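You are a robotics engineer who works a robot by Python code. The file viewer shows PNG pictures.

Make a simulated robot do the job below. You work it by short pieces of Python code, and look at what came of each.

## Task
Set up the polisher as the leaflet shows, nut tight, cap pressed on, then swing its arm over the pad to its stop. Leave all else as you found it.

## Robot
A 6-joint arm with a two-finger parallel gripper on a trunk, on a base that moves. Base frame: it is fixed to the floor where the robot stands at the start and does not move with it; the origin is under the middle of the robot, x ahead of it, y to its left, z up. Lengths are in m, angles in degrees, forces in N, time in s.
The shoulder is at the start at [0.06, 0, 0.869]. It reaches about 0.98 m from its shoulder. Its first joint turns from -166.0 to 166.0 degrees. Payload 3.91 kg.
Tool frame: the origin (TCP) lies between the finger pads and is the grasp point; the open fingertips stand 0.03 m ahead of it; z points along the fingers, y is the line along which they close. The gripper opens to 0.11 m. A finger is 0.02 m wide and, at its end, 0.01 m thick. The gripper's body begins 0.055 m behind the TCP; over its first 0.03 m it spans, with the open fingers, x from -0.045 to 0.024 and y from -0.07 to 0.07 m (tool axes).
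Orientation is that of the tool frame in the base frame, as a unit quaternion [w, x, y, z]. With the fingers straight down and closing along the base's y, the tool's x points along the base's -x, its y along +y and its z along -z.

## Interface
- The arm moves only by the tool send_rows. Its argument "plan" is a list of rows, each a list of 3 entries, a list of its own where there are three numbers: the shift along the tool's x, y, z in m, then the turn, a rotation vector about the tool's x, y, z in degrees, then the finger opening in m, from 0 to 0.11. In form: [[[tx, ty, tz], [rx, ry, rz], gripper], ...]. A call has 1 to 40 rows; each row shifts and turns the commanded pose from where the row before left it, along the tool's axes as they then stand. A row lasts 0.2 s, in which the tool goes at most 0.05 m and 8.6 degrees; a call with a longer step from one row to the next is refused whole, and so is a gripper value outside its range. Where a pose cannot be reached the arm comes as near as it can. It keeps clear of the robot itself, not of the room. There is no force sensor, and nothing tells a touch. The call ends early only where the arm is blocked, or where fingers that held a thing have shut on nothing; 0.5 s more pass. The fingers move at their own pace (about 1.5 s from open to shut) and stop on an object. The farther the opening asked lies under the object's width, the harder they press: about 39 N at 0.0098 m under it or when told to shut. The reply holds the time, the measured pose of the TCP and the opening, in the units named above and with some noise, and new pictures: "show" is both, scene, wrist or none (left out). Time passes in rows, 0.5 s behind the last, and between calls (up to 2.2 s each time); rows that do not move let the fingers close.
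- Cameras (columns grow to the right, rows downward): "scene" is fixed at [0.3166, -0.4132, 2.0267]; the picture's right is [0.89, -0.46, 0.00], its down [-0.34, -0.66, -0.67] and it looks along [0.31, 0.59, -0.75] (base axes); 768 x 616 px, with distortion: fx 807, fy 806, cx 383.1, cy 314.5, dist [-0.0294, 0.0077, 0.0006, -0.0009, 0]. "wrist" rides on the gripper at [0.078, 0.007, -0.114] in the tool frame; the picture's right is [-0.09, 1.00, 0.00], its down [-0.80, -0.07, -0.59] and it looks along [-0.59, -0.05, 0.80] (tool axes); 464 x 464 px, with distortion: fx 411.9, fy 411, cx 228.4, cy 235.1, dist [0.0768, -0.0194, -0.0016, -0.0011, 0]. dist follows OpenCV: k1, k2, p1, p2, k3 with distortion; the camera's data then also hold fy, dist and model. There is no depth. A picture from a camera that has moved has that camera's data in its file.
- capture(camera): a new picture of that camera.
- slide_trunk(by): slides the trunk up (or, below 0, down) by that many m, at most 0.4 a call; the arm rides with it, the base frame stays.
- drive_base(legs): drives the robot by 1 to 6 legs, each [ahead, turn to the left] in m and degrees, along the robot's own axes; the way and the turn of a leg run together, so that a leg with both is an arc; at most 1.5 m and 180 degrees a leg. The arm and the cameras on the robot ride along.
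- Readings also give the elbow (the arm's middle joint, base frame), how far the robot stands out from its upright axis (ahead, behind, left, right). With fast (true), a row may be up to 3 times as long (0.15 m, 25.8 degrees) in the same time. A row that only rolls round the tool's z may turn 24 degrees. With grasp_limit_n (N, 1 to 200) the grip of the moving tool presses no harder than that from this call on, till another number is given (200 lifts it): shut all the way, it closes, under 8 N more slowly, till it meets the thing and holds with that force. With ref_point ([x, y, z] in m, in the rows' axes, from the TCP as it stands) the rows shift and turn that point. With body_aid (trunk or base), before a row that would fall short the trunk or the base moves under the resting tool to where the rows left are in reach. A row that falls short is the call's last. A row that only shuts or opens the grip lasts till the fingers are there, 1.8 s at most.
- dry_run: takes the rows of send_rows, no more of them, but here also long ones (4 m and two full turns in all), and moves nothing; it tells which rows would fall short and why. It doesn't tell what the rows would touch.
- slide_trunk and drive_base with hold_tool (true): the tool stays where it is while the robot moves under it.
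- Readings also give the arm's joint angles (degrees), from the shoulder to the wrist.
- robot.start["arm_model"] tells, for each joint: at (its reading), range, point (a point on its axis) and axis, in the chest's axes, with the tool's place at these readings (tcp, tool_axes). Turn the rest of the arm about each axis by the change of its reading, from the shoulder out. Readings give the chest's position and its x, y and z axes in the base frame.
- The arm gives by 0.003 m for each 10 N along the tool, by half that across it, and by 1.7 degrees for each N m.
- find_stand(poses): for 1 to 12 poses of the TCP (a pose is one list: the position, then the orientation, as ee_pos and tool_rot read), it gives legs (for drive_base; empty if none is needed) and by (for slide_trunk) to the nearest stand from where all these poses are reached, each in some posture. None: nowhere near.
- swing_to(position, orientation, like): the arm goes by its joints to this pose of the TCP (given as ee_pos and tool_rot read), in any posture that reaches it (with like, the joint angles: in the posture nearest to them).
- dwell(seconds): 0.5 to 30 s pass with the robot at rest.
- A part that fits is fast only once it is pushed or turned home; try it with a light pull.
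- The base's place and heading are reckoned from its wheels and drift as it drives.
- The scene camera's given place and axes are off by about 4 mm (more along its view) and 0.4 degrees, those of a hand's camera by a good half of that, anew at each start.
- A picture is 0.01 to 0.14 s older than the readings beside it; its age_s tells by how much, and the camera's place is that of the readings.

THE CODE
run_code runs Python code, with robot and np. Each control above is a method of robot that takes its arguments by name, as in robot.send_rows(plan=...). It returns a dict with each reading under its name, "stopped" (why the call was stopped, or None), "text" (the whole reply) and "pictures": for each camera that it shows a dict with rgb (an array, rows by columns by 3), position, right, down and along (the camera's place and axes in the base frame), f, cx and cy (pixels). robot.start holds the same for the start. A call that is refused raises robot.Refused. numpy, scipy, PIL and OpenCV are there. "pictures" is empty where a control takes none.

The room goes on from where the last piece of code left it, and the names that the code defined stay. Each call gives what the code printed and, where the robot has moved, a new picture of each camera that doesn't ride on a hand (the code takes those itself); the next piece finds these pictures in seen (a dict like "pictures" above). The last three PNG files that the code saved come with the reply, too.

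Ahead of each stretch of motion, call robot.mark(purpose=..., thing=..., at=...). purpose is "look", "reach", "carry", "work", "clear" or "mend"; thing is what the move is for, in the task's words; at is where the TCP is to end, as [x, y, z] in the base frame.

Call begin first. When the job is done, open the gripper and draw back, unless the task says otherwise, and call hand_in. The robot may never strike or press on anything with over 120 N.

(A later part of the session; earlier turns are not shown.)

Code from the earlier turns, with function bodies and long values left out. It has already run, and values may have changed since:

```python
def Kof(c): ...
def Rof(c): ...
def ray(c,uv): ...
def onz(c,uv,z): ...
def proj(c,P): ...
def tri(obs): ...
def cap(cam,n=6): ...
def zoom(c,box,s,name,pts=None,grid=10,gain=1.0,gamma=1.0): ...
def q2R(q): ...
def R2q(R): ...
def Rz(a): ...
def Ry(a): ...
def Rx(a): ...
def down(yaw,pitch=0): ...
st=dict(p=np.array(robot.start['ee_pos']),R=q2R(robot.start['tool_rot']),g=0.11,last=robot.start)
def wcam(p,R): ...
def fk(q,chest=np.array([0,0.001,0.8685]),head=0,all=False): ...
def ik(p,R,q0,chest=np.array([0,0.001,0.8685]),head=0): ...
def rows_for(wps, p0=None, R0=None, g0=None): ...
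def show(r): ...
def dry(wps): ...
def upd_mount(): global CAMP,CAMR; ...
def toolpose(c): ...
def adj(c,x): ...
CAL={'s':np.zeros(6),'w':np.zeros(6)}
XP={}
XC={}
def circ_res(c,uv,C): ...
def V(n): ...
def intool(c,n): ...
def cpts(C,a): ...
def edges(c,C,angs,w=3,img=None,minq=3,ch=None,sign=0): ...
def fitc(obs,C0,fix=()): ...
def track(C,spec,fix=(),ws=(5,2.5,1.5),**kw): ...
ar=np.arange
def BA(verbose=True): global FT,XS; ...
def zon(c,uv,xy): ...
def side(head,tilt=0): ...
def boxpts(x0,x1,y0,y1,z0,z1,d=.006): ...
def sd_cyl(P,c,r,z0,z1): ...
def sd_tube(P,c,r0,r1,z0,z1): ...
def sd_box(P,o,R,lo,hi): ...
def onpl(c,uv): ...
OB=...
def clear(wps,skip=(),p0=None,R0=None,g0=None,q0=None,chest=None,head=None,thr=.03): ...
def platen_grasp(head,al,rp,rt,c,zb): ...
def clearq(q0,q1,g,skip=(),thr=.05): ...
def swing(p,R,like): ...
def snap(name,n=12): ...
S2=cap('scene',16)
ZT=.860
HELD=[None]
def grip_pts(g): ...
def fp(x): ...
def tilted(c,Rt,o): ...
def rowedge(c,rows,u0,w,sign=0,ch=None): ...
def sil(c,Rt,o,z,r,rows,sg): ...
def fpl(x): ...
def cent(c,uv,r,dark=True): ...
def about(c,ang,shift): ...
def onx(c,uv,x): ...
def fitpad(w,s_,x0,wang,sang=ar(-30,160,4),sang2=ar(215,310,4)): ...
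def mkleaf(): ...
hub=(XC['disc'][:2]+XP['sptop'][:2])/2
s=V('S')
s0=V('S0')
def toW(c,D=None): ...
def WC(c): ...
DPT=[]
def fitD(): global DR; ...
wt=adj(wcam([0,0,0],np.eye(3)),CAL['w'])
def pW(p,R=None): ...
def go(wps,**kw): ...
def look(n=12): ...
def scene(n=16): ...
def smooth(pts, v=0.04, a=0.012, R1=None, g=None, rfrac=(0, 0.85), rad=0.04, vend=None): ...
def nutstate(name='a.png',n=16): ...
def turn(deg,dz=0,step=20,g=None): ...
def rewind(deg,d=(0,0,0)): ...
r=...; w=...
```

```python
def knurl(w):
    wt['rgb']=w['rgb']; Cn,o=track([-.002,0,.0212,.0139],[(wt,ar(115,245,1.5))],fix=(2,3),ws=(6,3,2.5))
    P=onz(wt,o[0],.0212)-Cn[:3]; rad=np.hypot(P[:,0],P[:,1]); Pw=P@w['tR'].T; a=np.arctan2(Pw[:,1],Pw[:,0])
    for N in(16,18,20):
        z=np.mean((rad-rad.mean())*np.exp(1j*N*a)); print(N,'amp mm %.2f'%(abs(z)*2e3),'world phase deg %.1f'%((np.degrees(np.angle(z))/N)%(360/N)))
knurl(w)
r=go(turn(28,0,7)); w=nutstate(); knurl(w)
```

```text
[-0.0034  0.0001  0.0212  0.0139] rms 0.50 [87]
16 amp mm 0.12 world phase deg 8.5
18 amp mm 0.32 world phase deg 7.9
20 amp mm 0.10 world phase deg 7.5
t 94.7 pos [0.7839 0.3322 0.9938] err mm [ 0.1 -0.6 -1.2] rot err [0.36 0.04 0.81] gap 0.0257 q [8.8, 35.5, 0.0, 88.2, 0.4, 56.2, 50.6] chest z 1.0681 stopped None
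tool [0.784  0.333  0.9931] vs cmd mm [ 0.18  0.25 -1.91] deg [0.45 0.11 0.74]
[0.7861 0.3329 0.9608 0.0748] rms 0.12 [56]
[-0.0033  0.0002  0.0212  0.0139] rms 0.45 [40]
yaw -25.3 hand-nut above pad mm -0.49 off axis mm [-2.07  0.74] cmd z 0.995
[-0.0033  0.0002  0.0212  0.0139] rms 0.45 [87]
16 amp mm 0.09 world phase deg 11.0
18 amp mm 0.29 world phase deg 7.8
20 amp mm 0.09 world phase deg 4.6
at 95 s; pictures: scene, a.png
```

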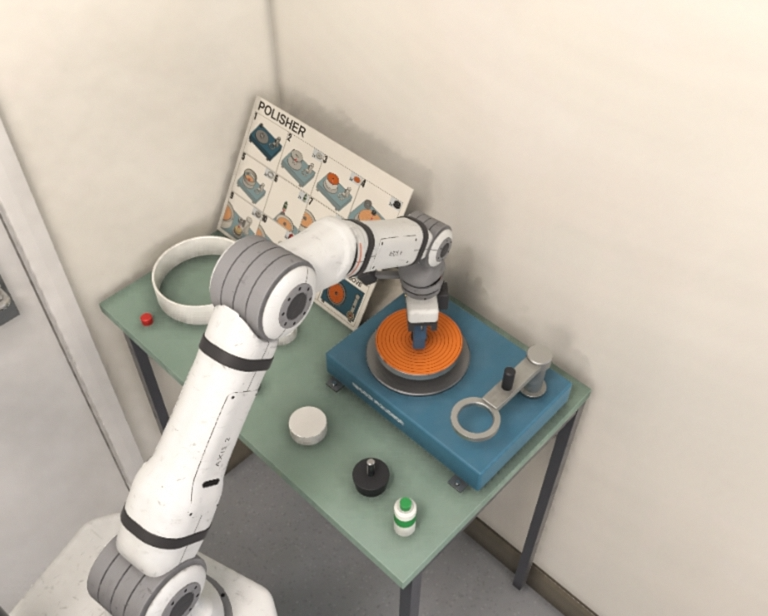

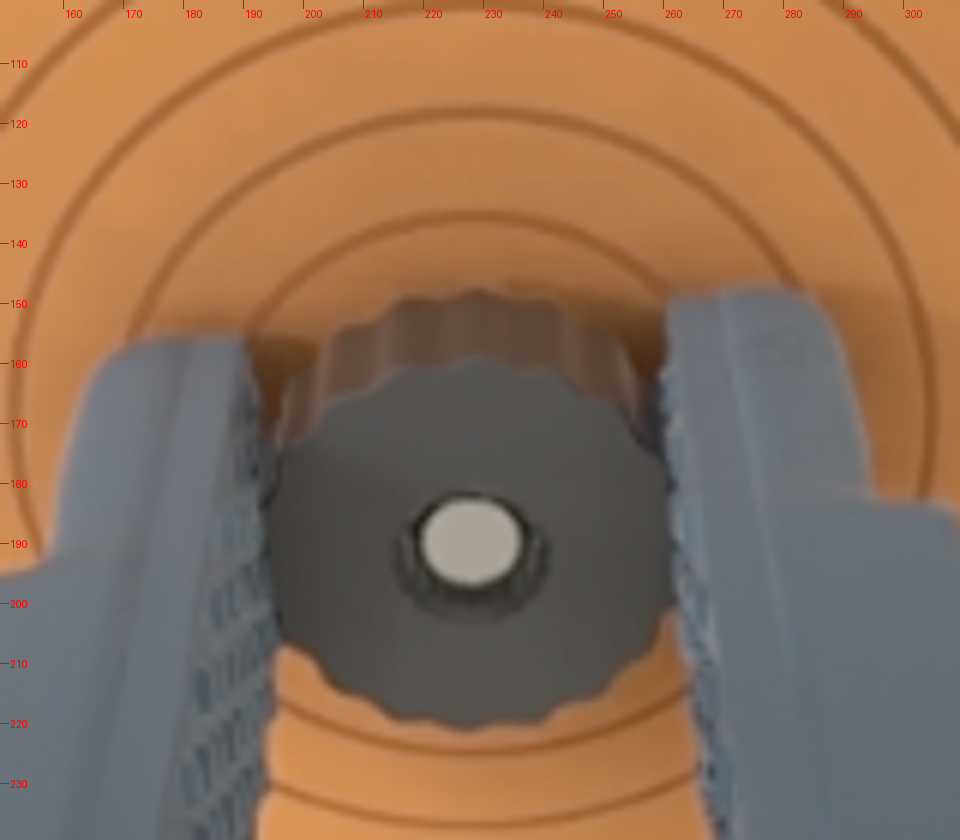

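```python
s2=adj(S2,CAL['s']); w1=V('W1'); fitD()
Cring,o=track(np.r_[onz(s2,(202,270.5),.91),.098],[(s2,ar(95,165,4)),(s2,ar(-10,20,4)),(w1,ar(-60,-5,4))],ws=(4,2,1.5),sign=-1)
Cri,o2=track(Cring-[0,0,0,.004],[(s2,ar(205,320,4)),(w1,ar(235,290,4))],fix=(0,1,2),ws=(3,1.5),sign=1)
Crb,o3=track(Cri*[1,1,0,1]+[0,0,.86,0],[(s2,ar(30,130,4))],fix=(0,1,3),ws=(3,1.5),sign=1)
zoom(w1,(400,30,464,190),7,'a.png',pts=np.r_[o[2],o2[1]]); zoom(s2,(140,225,265,335),9,'b.png',pts=np.r_[o[0],o[1],o2[0],o3[0]])
```

```text
DR [-0.0026  0.0015  0.0003  0.6087] 0.49983225872130016
[0.5191 0.7201 0.9099 0.0982] rms 0.16 [18, 8, 13]
[0.5191 0.7201 0.9099 0.0938] rms 0.11 [29, 4]
[0.5191 0.7201 0.8608 0.0938] rms 0.16 [25]
at 95 s; pictures: a.png, b.png
```

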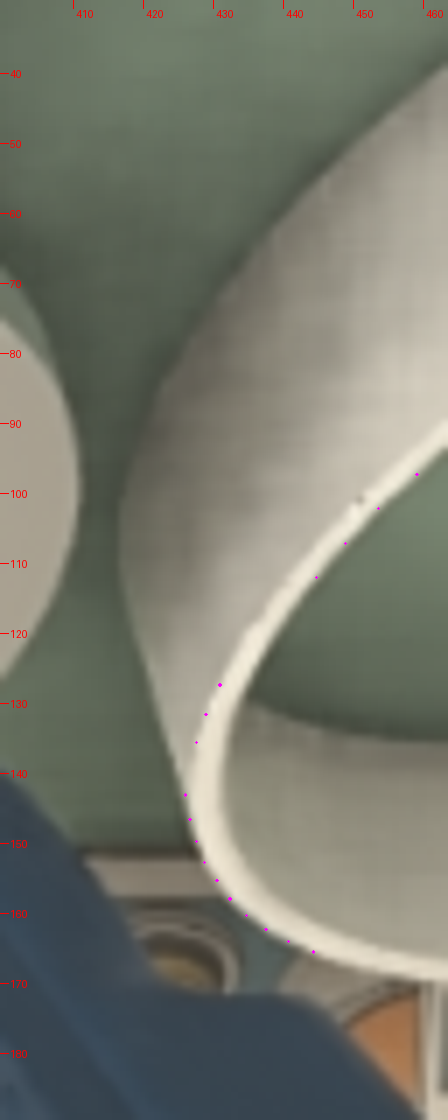

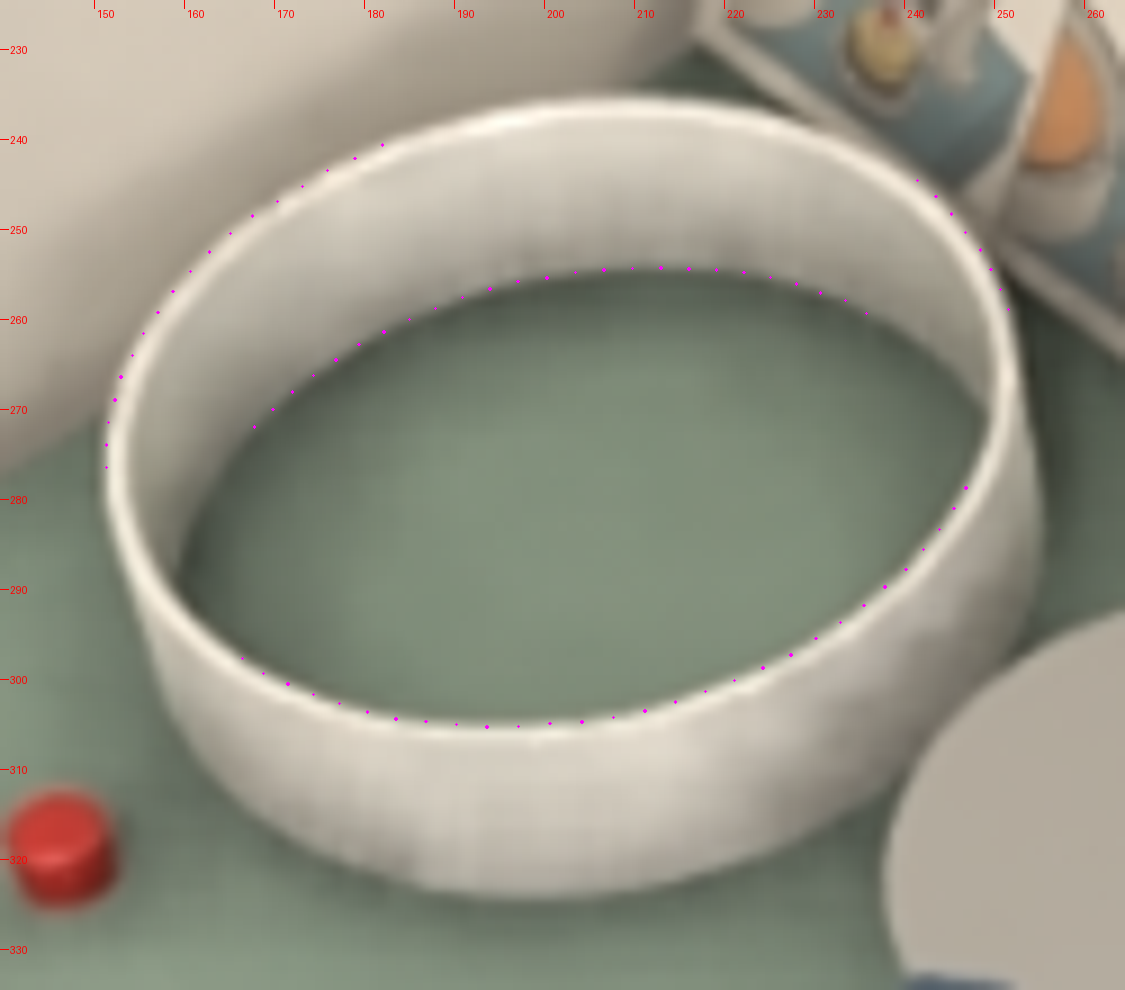

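```python
st['p']=st['p']+[-.0005,0,-.0012]
OB['ring']=lambda P:sd_tube(P,Cring,.094,.098,ZT,.91); OB['nut']=lambda P:sd_cyl(P,hub,.0145,.96,.975)
Rr=down(-25); pr=np.r_[Cring[:2],.914]-Rr[:,1]*.096
robot.mark(purpose='clear',thing='nut',at=[float(hub[0]),float(hub[1]),1.04])
r=go([(None,None,.036)])
robot.mark(purpose='reach',thing='splash ring',at=[float(x) for x in pr])
wp=smooth([np.r_[hub,1.055],pr+[0,0,.09],pr],R1=Rr,v=.045,rad=.035); q=clear(wp)
r=go(wp); w=look()
zoom(w,(0,0,464,300),3,'a.png',grid=20,pts=proj(w,np.r_[cpts(Cring,ar(0,360,4)),cpts(Cri,ar(0,360,4))])); sA=scene(); zoom(sA,(345,270,485,400),7,'b.png')
```

```text
t 95.3 pos [0.7842 0.3312 0.9932] err mm [ 0.8 -1.6 -0.6] rot err [-0.17  0.27  0.26] gap 0.0356 q [8.9, 35.6, 0.0, 88.0, 0.1, 56.7, 51.4] chest z 1.0682 stopped None
{('fing', 'hub'): 24.5, ('fing', 'spindle'): 11.0, ('fing', 'platen'): 7.5, ('fing', 'nut'): 2.5, ('fing', 'ring'): 14.9, ('fing', 'table'): 24.0}
17 rows; q end [-33.9  42.8   0.   88.8   0.   48.4  92.7   0. ] 
 min [-34.  28.   0.  86.  -0.  48.  52.   0.] max [ 8. 43.  0. 94.  0. 63. 93.  0.] maxstep [4. 3. 0. 3. 0. 3. 4. 0.]
t 99.1 pos [0.4783 0.6333 0.9123] err mm [-0.2  0.2 -1.7] rot err [-0.25 -0.06  0.2 ] gap 0.0356 q [-33.4, 43.3, 0.0, 88.3, -0.2, 48.7, 92.9] chest z 1.0682 stopped None
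tool [0.476  0.6336 0.9111] vs cmd mm [-2.5   0.56 -2.95] deg [-0.32 -0.1   0.12]
at 99 s; pictures: scene, a.png, b.png
```

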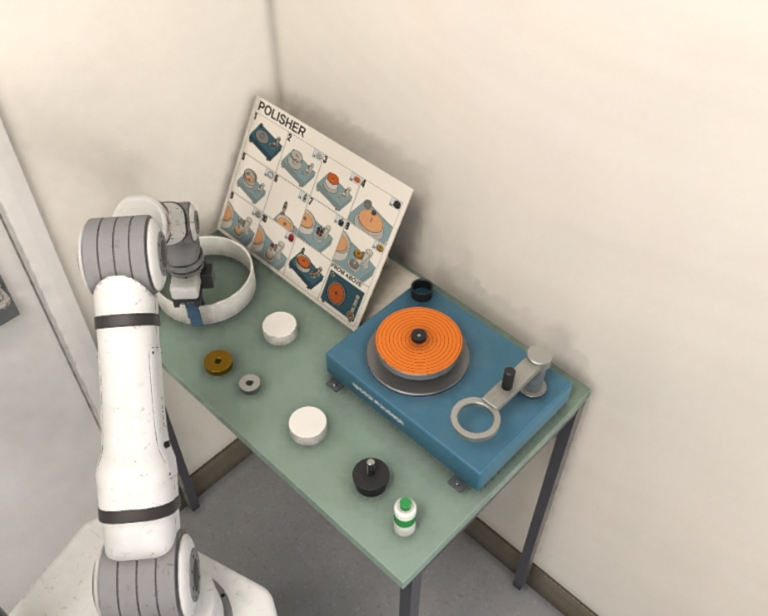

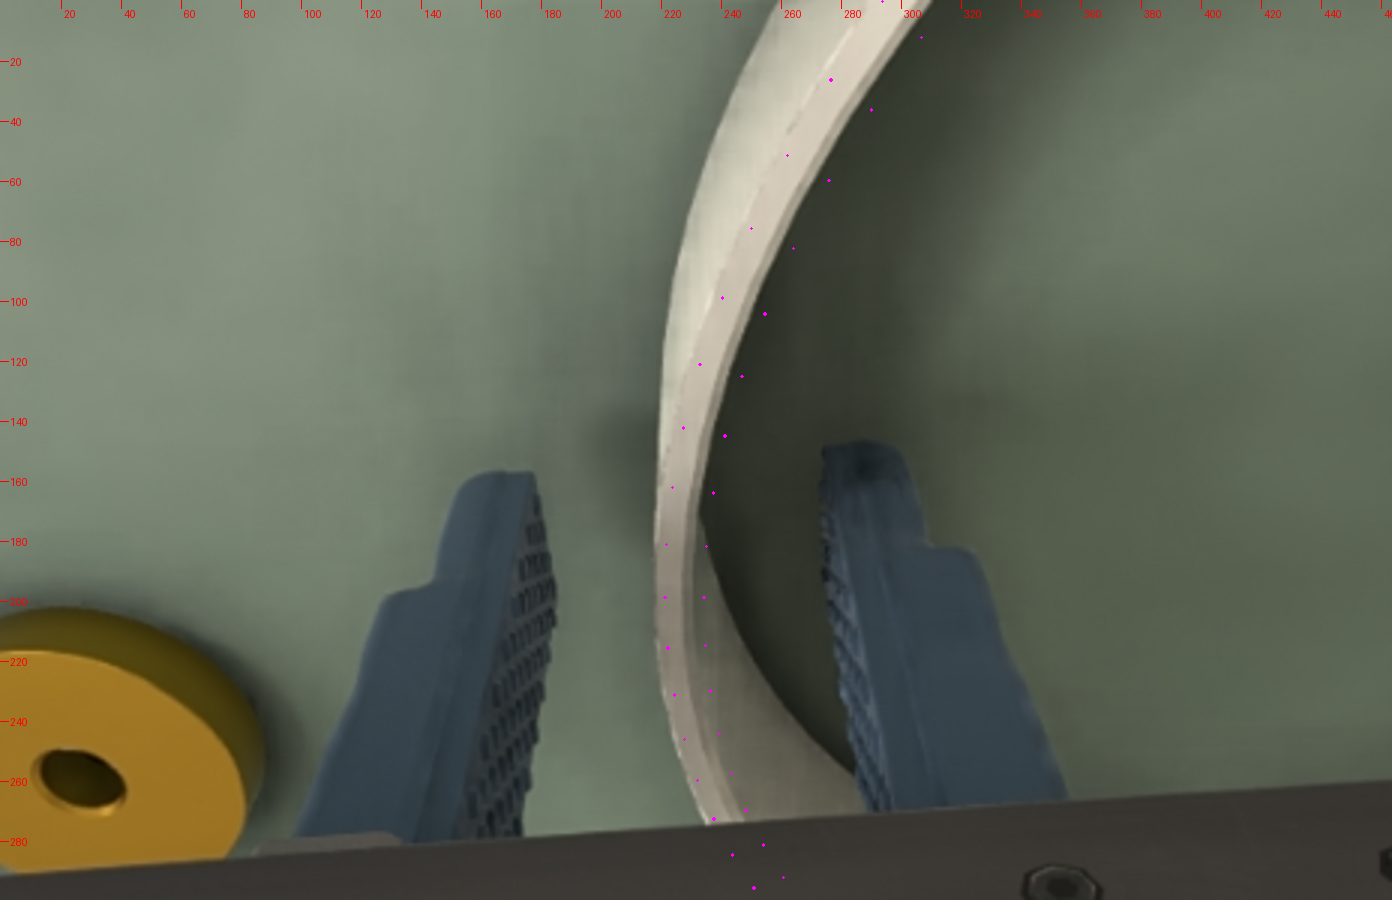

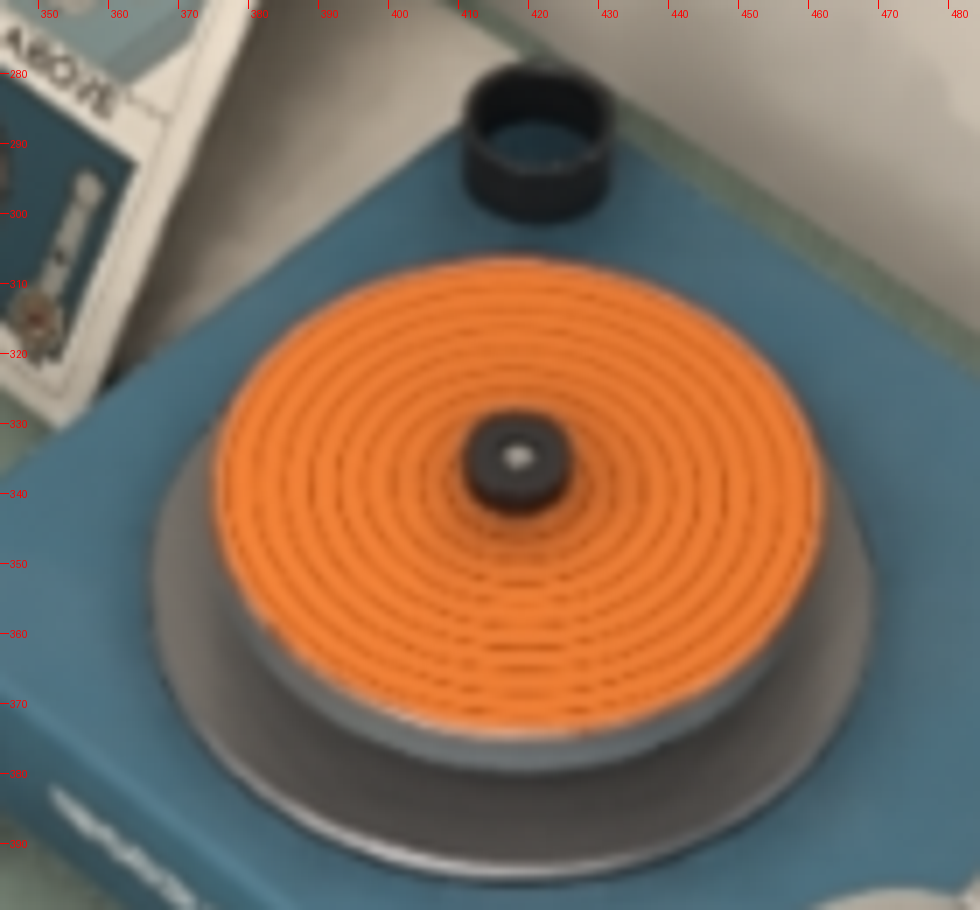

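```python
r=go([(st['p']-Rr[:,1]*.0015+[.001,-.0005,0],None,.02),(None,None,0.0)])
OB.pop('ring'); a=np.radians(ar(0,360,4)); HELD[0]=(np.concatenate([np.c_[r_*np.cos(a),.096+r_*np.sin(a),np.full(len(a),z_)] for z_ in(.002,.027,.052) for r_ in(.094,.098)]),.004)
pr2=np.r_[hub,1.04]-Rr[:,1]*.096
wp=smooth([st['p']+[0,0,.14],np.r_[.62,.36,1.055],pr2+[0,0,.012],pr2-[0,0,.012]],v=.035,a=.01,rad=.05); q=clear(wp)
print(r['finger_gap'])
```

```text
t 100.2 pos [0.4765 0.6305 0.9133] err mm [-2.4 -0.7 -0.7] rot err [-0.14 -0.09  0.32] gap 0.0046 q [-33.3, 42.8, 0.0, 89.0, -0.1, 48.3, 92.8] chest z 1.0682 stopped None
{('fing', 'table'): 27.9, ('held', 'table'): 5.9, ('held', 'cap'): 25.7, ('held', 'leaflet'): 23.9, ('held', 'spindle'): 27.7, ('held', 'nut'): 26.4, ('held', 'platen'): 24.2}
22 rows; q end [ 14.8  24.2   0.  101.4  -0.   54.4  44.1   0. ] 
 min [-34.  16.   0.  85.  -0.  49.  44.   0.] max [ 15.  42.   0. 109.   0.  62.  93.   0.] maxstep [4. 3. 0. 4. 0. 4. 4. 0.]
0.0046
at 100 s; pictures: scene
```

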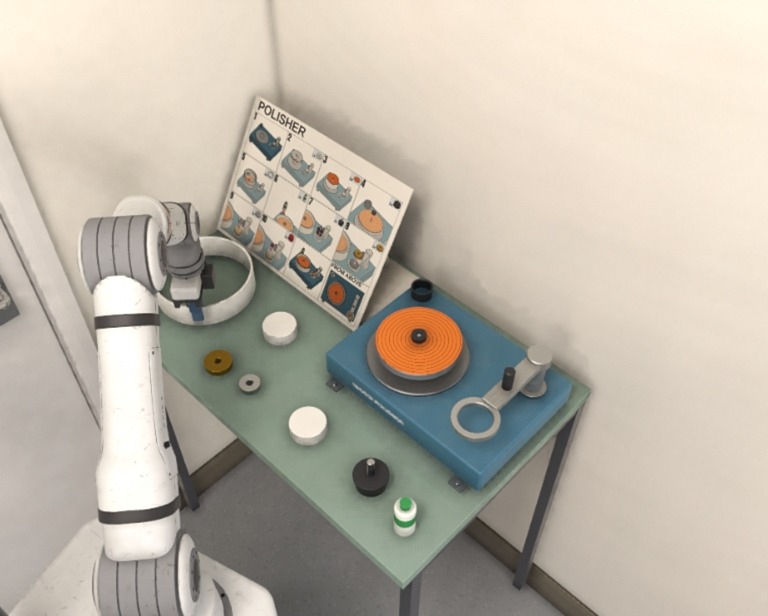

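```python
robot.mark(purpose='carry',thing='splash ring',at=[float(pr2[0]),float(pr2[1]),.974])
r=go(wp); w=look(); sB=scene(24)
zt=w['tp'][2]-.0025
C0=np.r_[hub,zt,.098]
zoom(w,(0,0,464,300),3,'a.png',grid=20,pts=proj(w,np.r_[cpts(C0,ar(0,360,4)),cpts(XC['disc'],ar(0,360,4))])); zoom(sB,(340,250,500,410),8,'b.png',pts=proj(sB,np.r_[cpts(C0,ar(0,360,10)),cpts(C0-[0,0,.05,0],ar(0,360,10))]))
```

```text
t 104.9 pos [0.7434 0.247  1.0293] err mm [0.2 0.  1.3] rot err [-0.27 -0.18  0.32] gap 0.0043 q [15.2, 24.2, 0.0, 101.1, -0.3, 54.7, 44.3] chest z 1.0682 stopped None
tool [0.743  0.2469 1.03  ] vs cmd mm [-0.22 -0.02  2.05] deg [-0.17 -0.02  0.18]
at 105 s; pictures: scene, a.png, b.png
```

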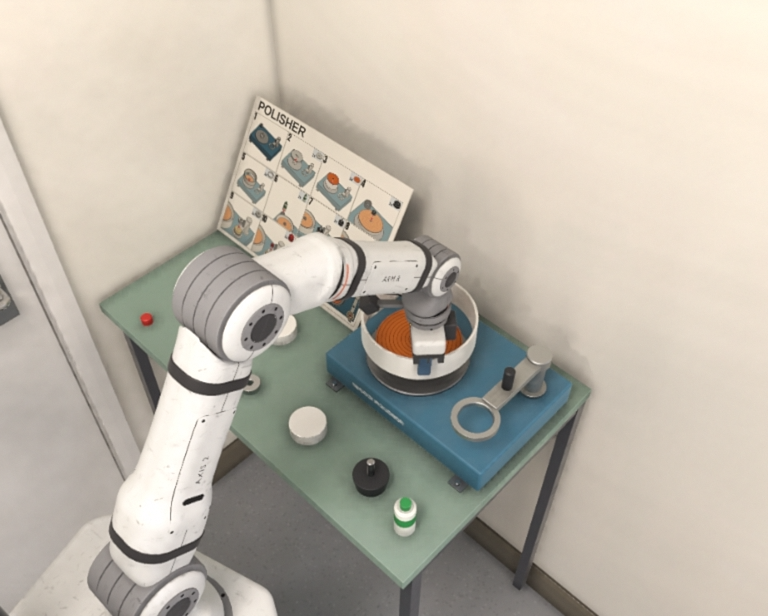

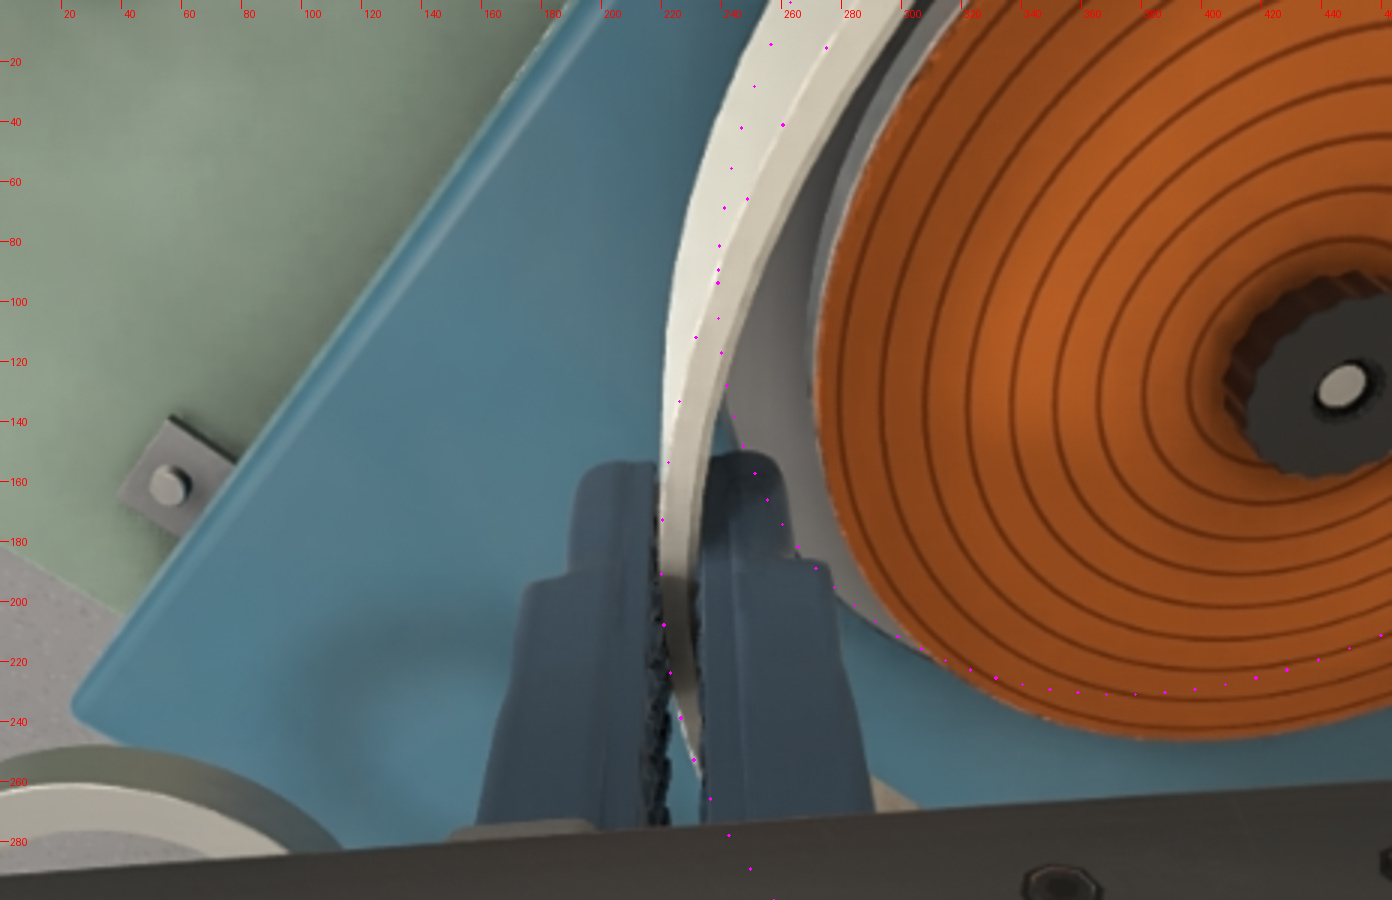

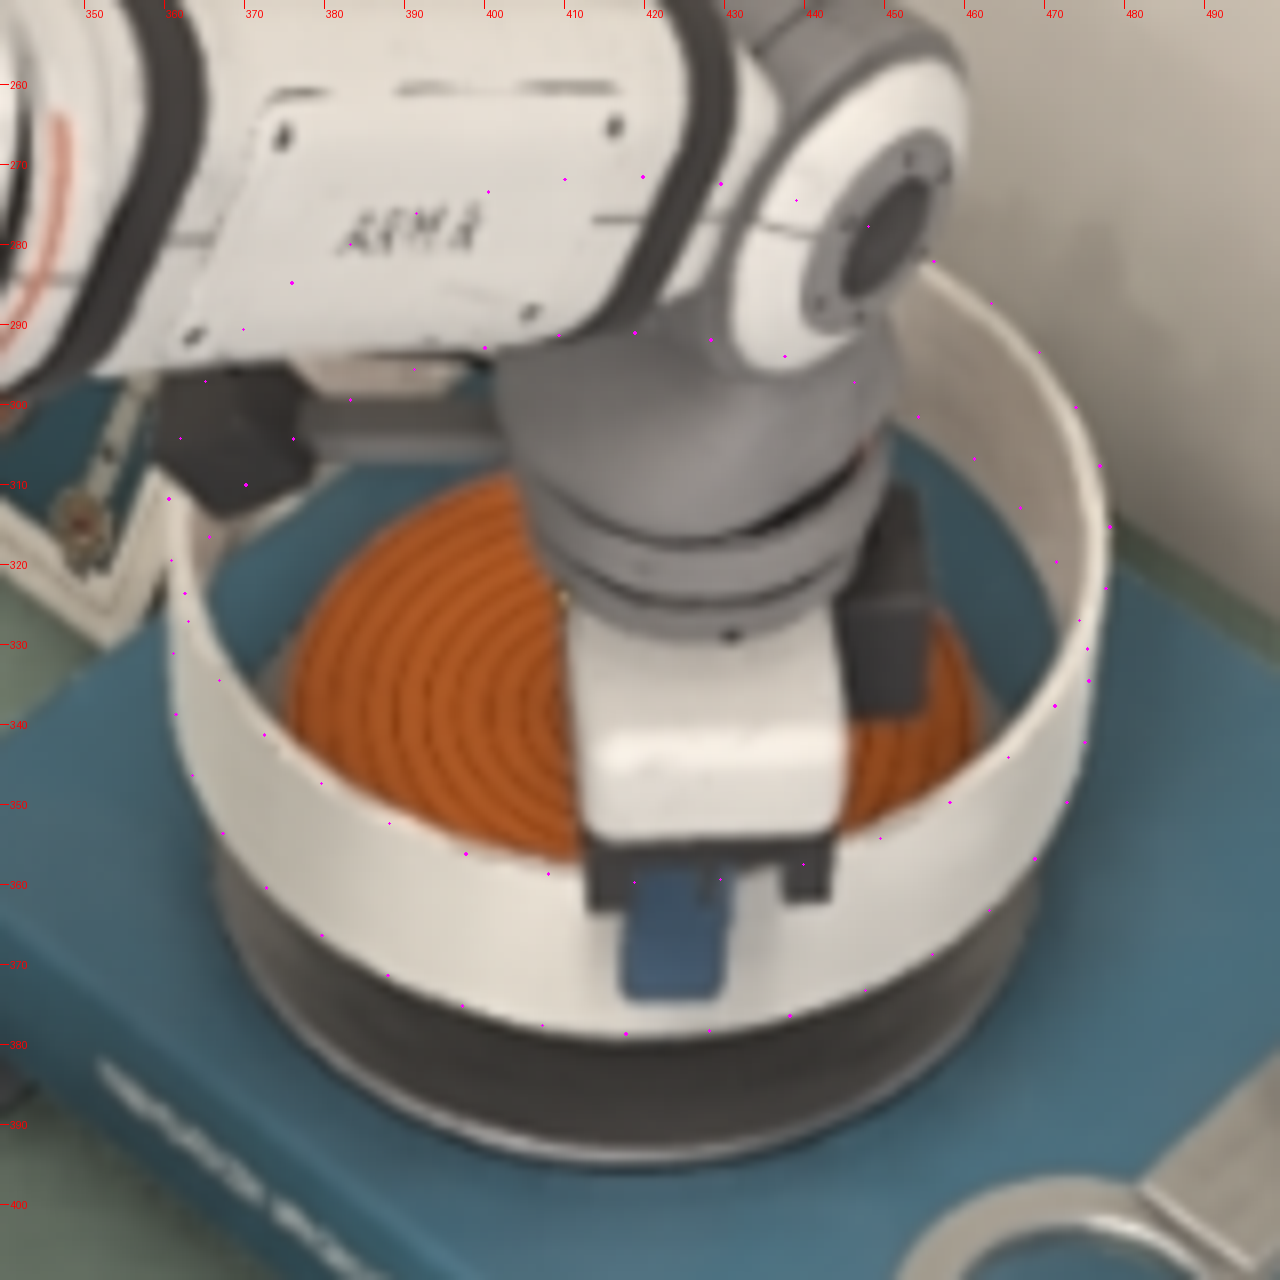

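```python
DPT.append((w['raw'],(446.8,128.2),np.r_[hub,.9733])); wRing=w
r=go(smooth([st['p']+[.0002,0,-.0565]],v=.012,a=.005)); w=look(); sB=scene(24)
C0=np.r_[hub,.9705,.098]
zoom(w,(0,0,464,300),3,'a.png',grid=20,pts=proj(w,np.r_[cpts(C0,ar(0,360,4))])); zoom(sB,(340,270,500,430),8,'b.png',pts=proj(sB,np.r_[cpts(C0,ar(0,360,10)),cpts(C0-[0,0,.05,0],ar(0,360,10))]))
```

```text
t 106.8 pos [0.7429 0.2472 0.9733] err mm [-0.5  0.2  1.8] rot err [-0.02 -0.11  0.32] gap 0.0043 q [15.2, 28.6, 0.0, 104.2, -0.1, 47.0, 44.2] chest z 1.0698 stopped None
tool [0.743  0.2475 0.973 ] vs cmd mm [-0.46  0.53  1.49] deg [ 0.08 -0.11  0.15]
at 107 s; pictures: scene, a.png, b.png
```

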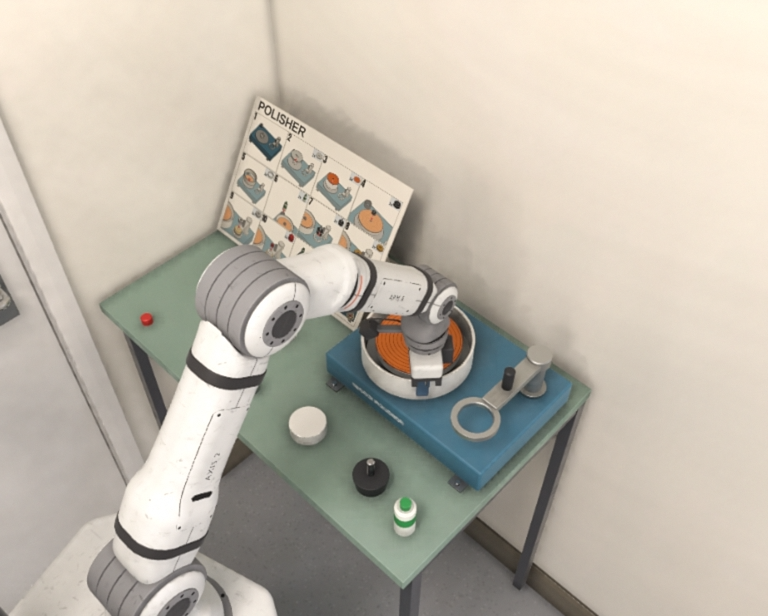

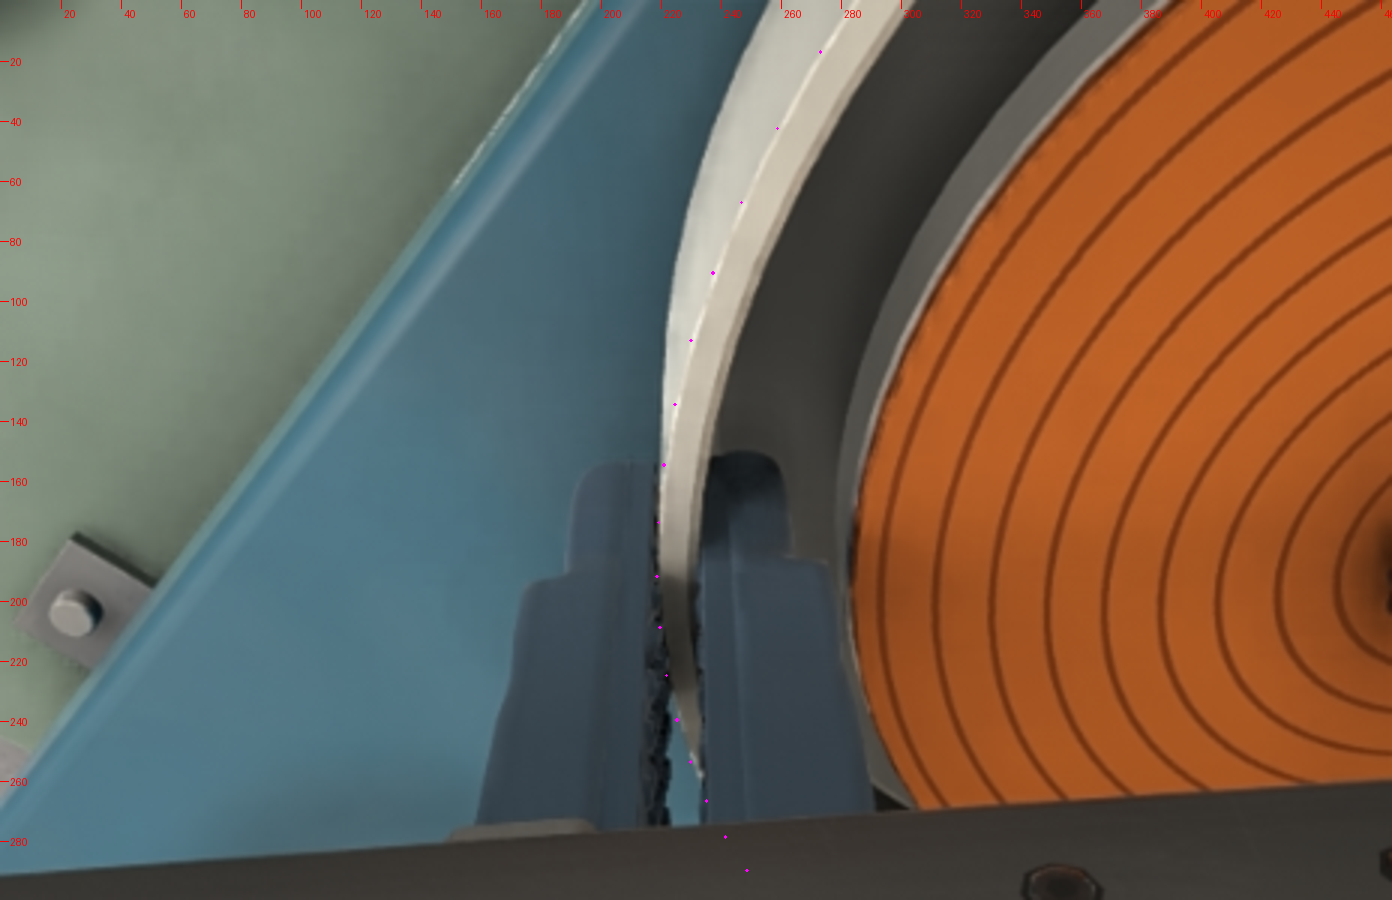

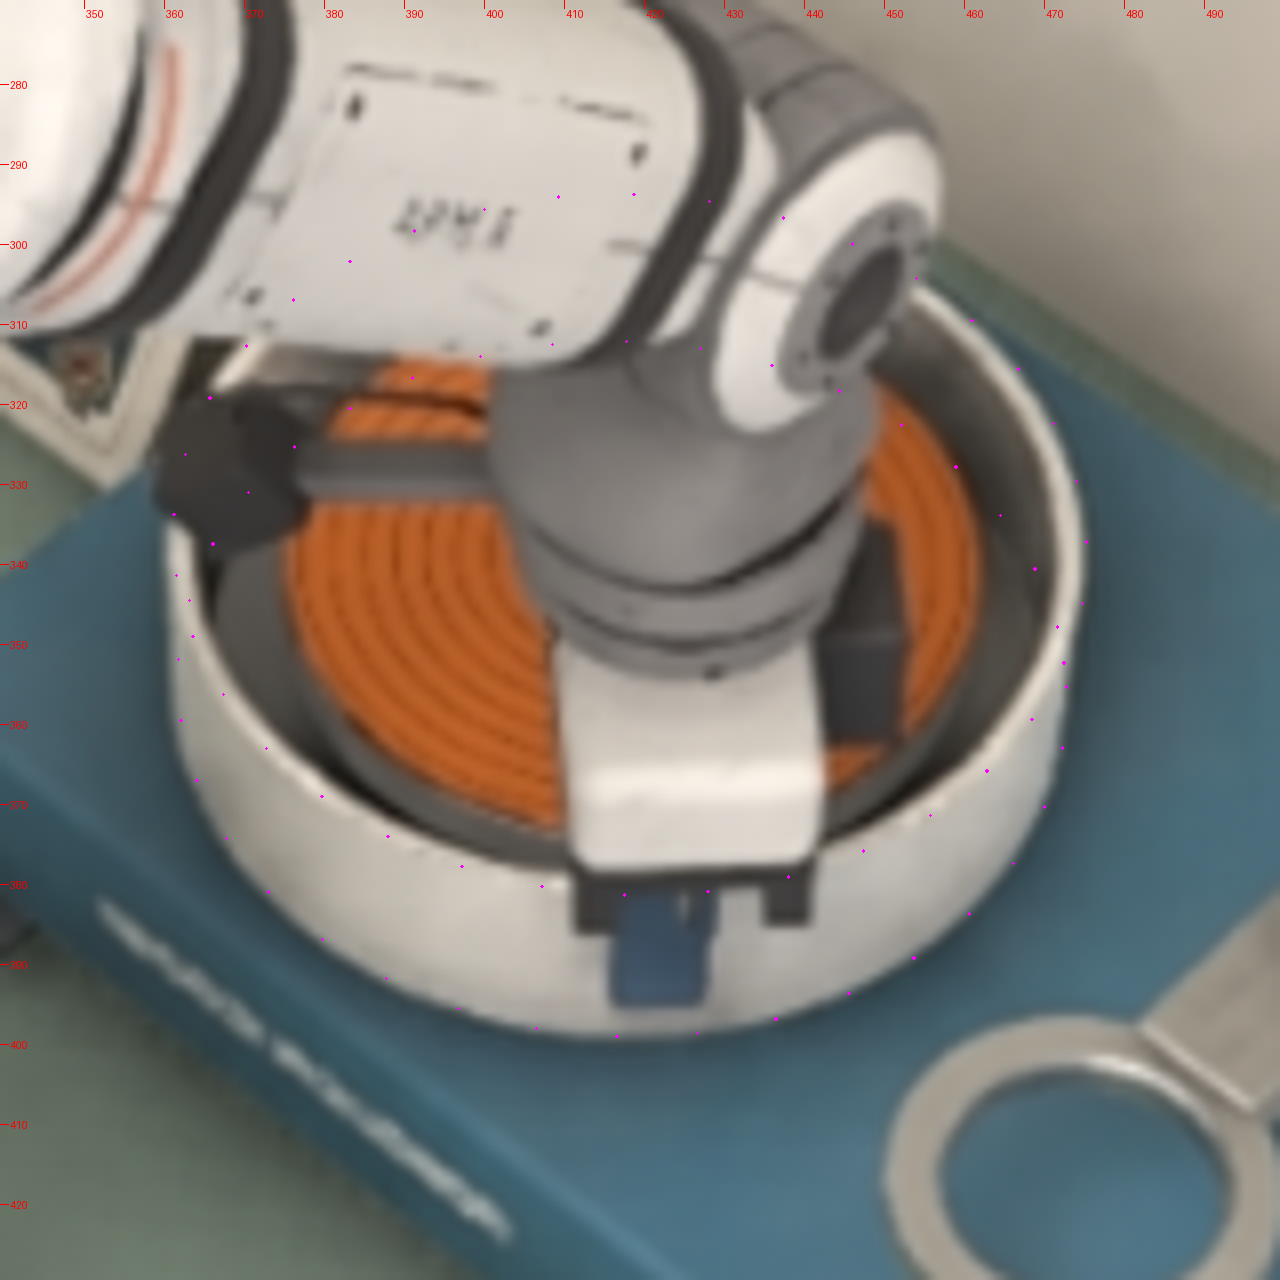

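```python
HELD[0]=None; OB['ring']=lambda P:sd_tube(P,hub,.094,.098,.92,.9705)
Rb=down(108.5,12); bot=XP['bottletop'][:2].copy(); pb=np.r_[bot,ZT+.047]-Rb[:,2]*.016; print(pb)
robot.mark(purpose='clear',thing='splash ring',at=[float(st['p'][0]),float(st['p'][1]),1.02])
r=go([(None,None,.012),(st['p']+[0,0,.008],None,None),(st['p']+[0,0,.04],None,None,.016)])
robot.mark(purpose='reach',thing='bottle',at=[float(x) for x in pb])
wp=smooth([st['p']+[0,0,.05],pb+[0,0,.14],pb+[0,0,.075]],R1=Rb,g=.055,v=.035,rfrac=(.08,1)); q=clear(wp)
```

```text
[0.6203 0.0772 0.9227]
t 108.6 pos [0.7455 0.2451 1.01  ] err mm [ 2.  -1.8 -1.5] rot err [-0.02 -0.11  0.2 ] gap 0.0123 q [15.4, 25.6, 0.0, 102.3, 0.0, 51.9, 43.9] chest z 1.0697 stopped None
{('fing', 'platen'): 23.3, ('fing', 'ring'): 28.4}
18 rows; q end [  39.8   11.3    0.   128.1   15.1   46.6 -125.4    0. ] 
 min [  15.    4.    0.  101.   -0.   46. -125.    0.] max [ 40.  25.   0. 129.  15.  55.  44.   0.] maxstep [ 3.  3.  0.  3.  1.  2. 12.  0.]
at 109 s; pictures: scene
```

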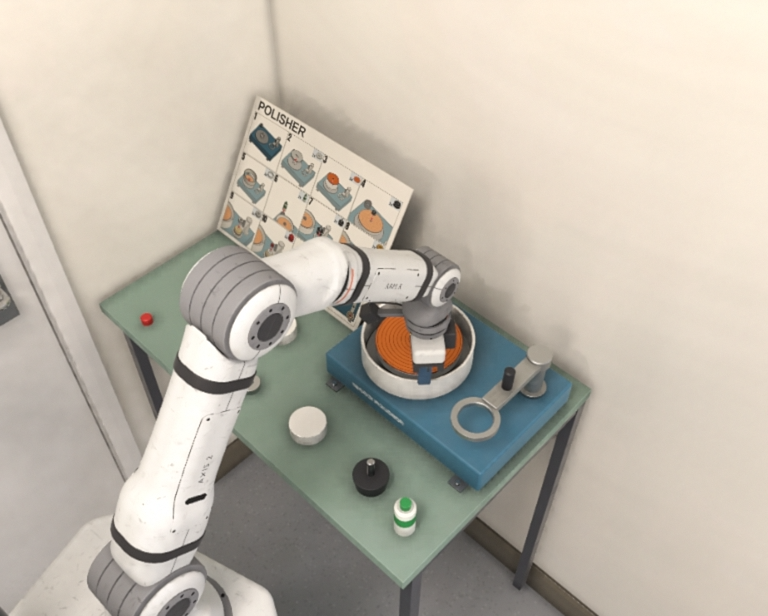

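```python
r=go(wp); w=look(16); sC=scene(20)
C,o=track(np.r_[hub,.9705,.098],[(sC,ar(-20,130,4))],fix=(2,),ws=(3,1.5),sign=-1)
zoom(w,(0,0,464,300),3,'a.png',grid=20,pts=proj(w,np.r_[cpts(np.r_[bot,.939,.008],ar(0,360,20)),cpts(np.r_[bot,ZT,.017],ar(0,360,15))]))
zoom(s0,(380,485,430,545),16,'b.png',pts=proj(s0,np.r_[cpts(np.r_[bot,.939,.0085],ar(0,360,20)),cpts(np.r_[bot,ZT,.017],ar(0,360,15))]))
```

```text
t 112.5 pos [0.6225 0.0771 0.9989] err mm [ 2.2 -0.1  1.3] rot err [-0.03  0.2   0.37] gap 0.0552 q [40.2, 11.5, 0.0, 127.6, 15.0, 47.1, -125.2] chest z 1.0697 stopped None
tool [0.6204 0.0779 0.9983] vs cmd mm [0.03 0.78 0.66] deg [-0.02  0.35  0.31]
[0.7828 0.3345 0.9705 0.0982] rms 0.08 [38]
at 112 s; pictures: scene, a.png, b.png
```

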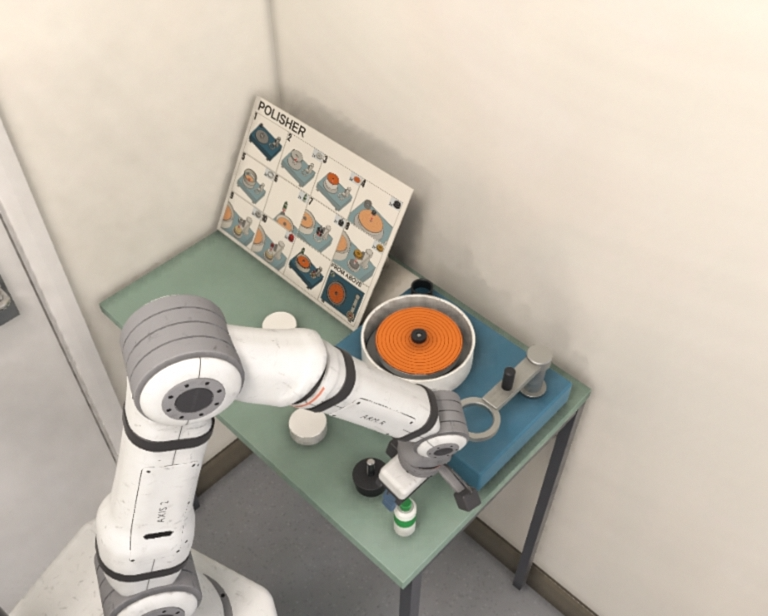

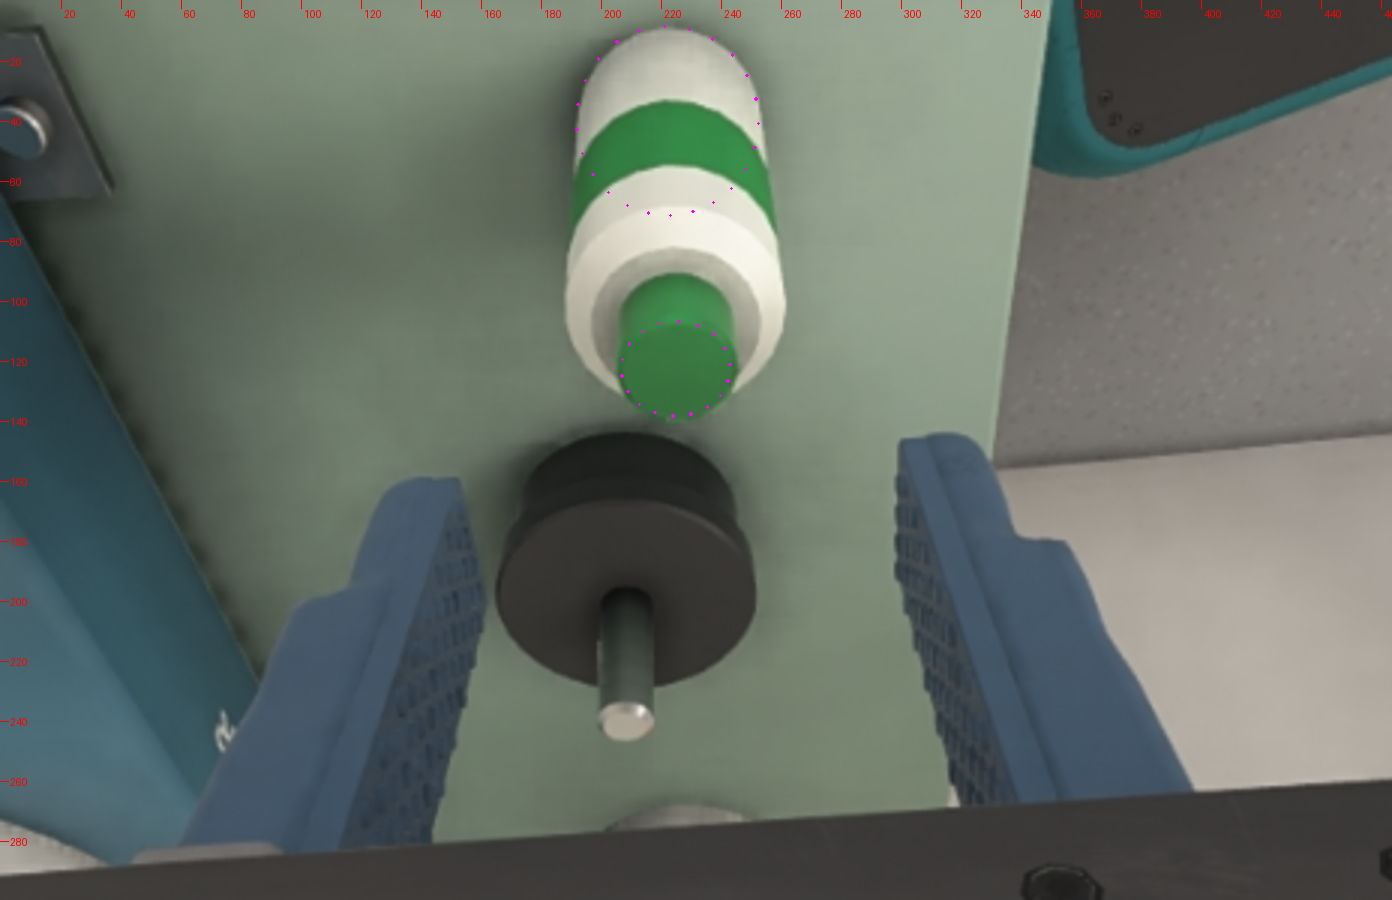

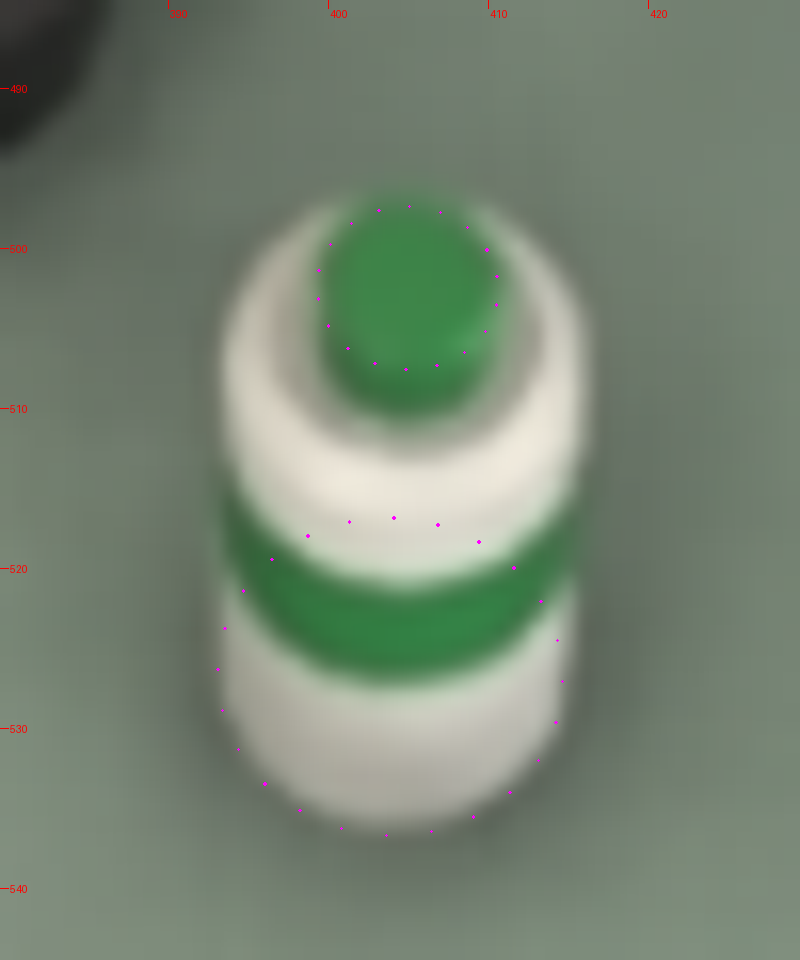

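```python
wB=w
Ccapb,o=track(np.r_[bot,.939,.009],[(w,ar(20,200,8)),(s0,ar(-20,160,12))],ws=(3,1.5),ch=(-1,2,-1),sign=-1)
bot=Ccapb[:2]
Cb1,o1=track(np.r_[bot,.887,.0172],[(w,ar(225,355,6))],fix=(0,1,3),ws=(6,2),ch=(1,0,1),sign=1)
Cb2,o2=track(np.r_[bot,.908,.0172],[(w,ar(225,355,6))],fix=(0,1,3),ws=(6,2),ch=(1,0,1),sign=-1)
Cb0,o0=track(np.r_[bot,.86,.0168],[(w,ar(225,355,6))],fix=(0,1,3),ws=(4,2),ch=(1,0,1),sign=-1)
Cf,o3=track(np.r_[XP['pin'][:2],.888,.03],[(w,ar(15,90,5)),(w,ar(135,205,5)),(s,ar(-20,20,6)),(s,ar(100,160,6))],ws=(8,3,1.5))
print('pin',tri([(s,(370.3,461.5)),(w,(208,240))]))
Cpin,o4=track(np.r_[Cf[:2],.925,.006],[(w,ar(20,200,12))],fix=(0,1),ws=(4,1.5))
Chb,o5=track(np.r_[Cf[:2],ZT,.027],[(w,ar(225,355,6))],fix=(0,1,2),ws=(4,1.5))
zoom(w,(150,130,270,260),10,'b.png',gamma=.45,pts=np.r_[o3[0],o3[1],o4[0],o5[0]])
pb=np.r_[bot,ZT+.047]-Rb[:,2]*.016
r=go(smooth([pb-[.0005,.0004,.0008]],v=.02,a=.008)+[(None,None,None),(None,None,0.0)],grasp_limit_n=25); w=look(16)
zoom(w,(0,0,464,300),3,'a.png',grid=20)
```

```text
[0.6192 0.0797 0.9398 0.0087] rms 0.14 [23, 15]
[0.6192 0.0797 0.8914 0.0172] rms 0.30 [22]
[0.6192 0.0797 0.9133 0.0172] rms 0.23 [22]
[0.6192 0.0797 0.8621 0.0168] rms 0.24 [22]
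[0.608  0.1734 0.8904 0.03  ] rms 0.19 [15, 14, 7, 10]
pin (array([0.6083, 0.1737, 0.9273]), [array([-0.1,  0.3]), array([-0.6,  0.5])])
[0.608  0.1734 0.9283 0.0048] rms 0.40 [15]
code11:18: RuntimeWarning: invalid value encountered in divide
  q=f(a); t=f(a+1e-3)-q; t/=np.linalg.norm(t,axis=1)[:,None]; e=uv-q
[0.608  0.1734 0.86   0.0253] rms 0.52 [22]
t 115.8 pos [0.6209 0.0748 0.9226] err mm [ 1.1 -1.4  0.8] rot err [-0.18  0.04  0.11] gap 0.0334 q [40.4, 20.7, 0.0, 131.0, 19.1, 34.9, -130.8] chest z 1.0697 stopped None
tool [0.62   0.075  0.9225] vs cmd mm [ 0.17 -1.21  0.65] deg [-0.13  0.07  0.07]
at 116 s; pictures: scene, b.png, a.png
```

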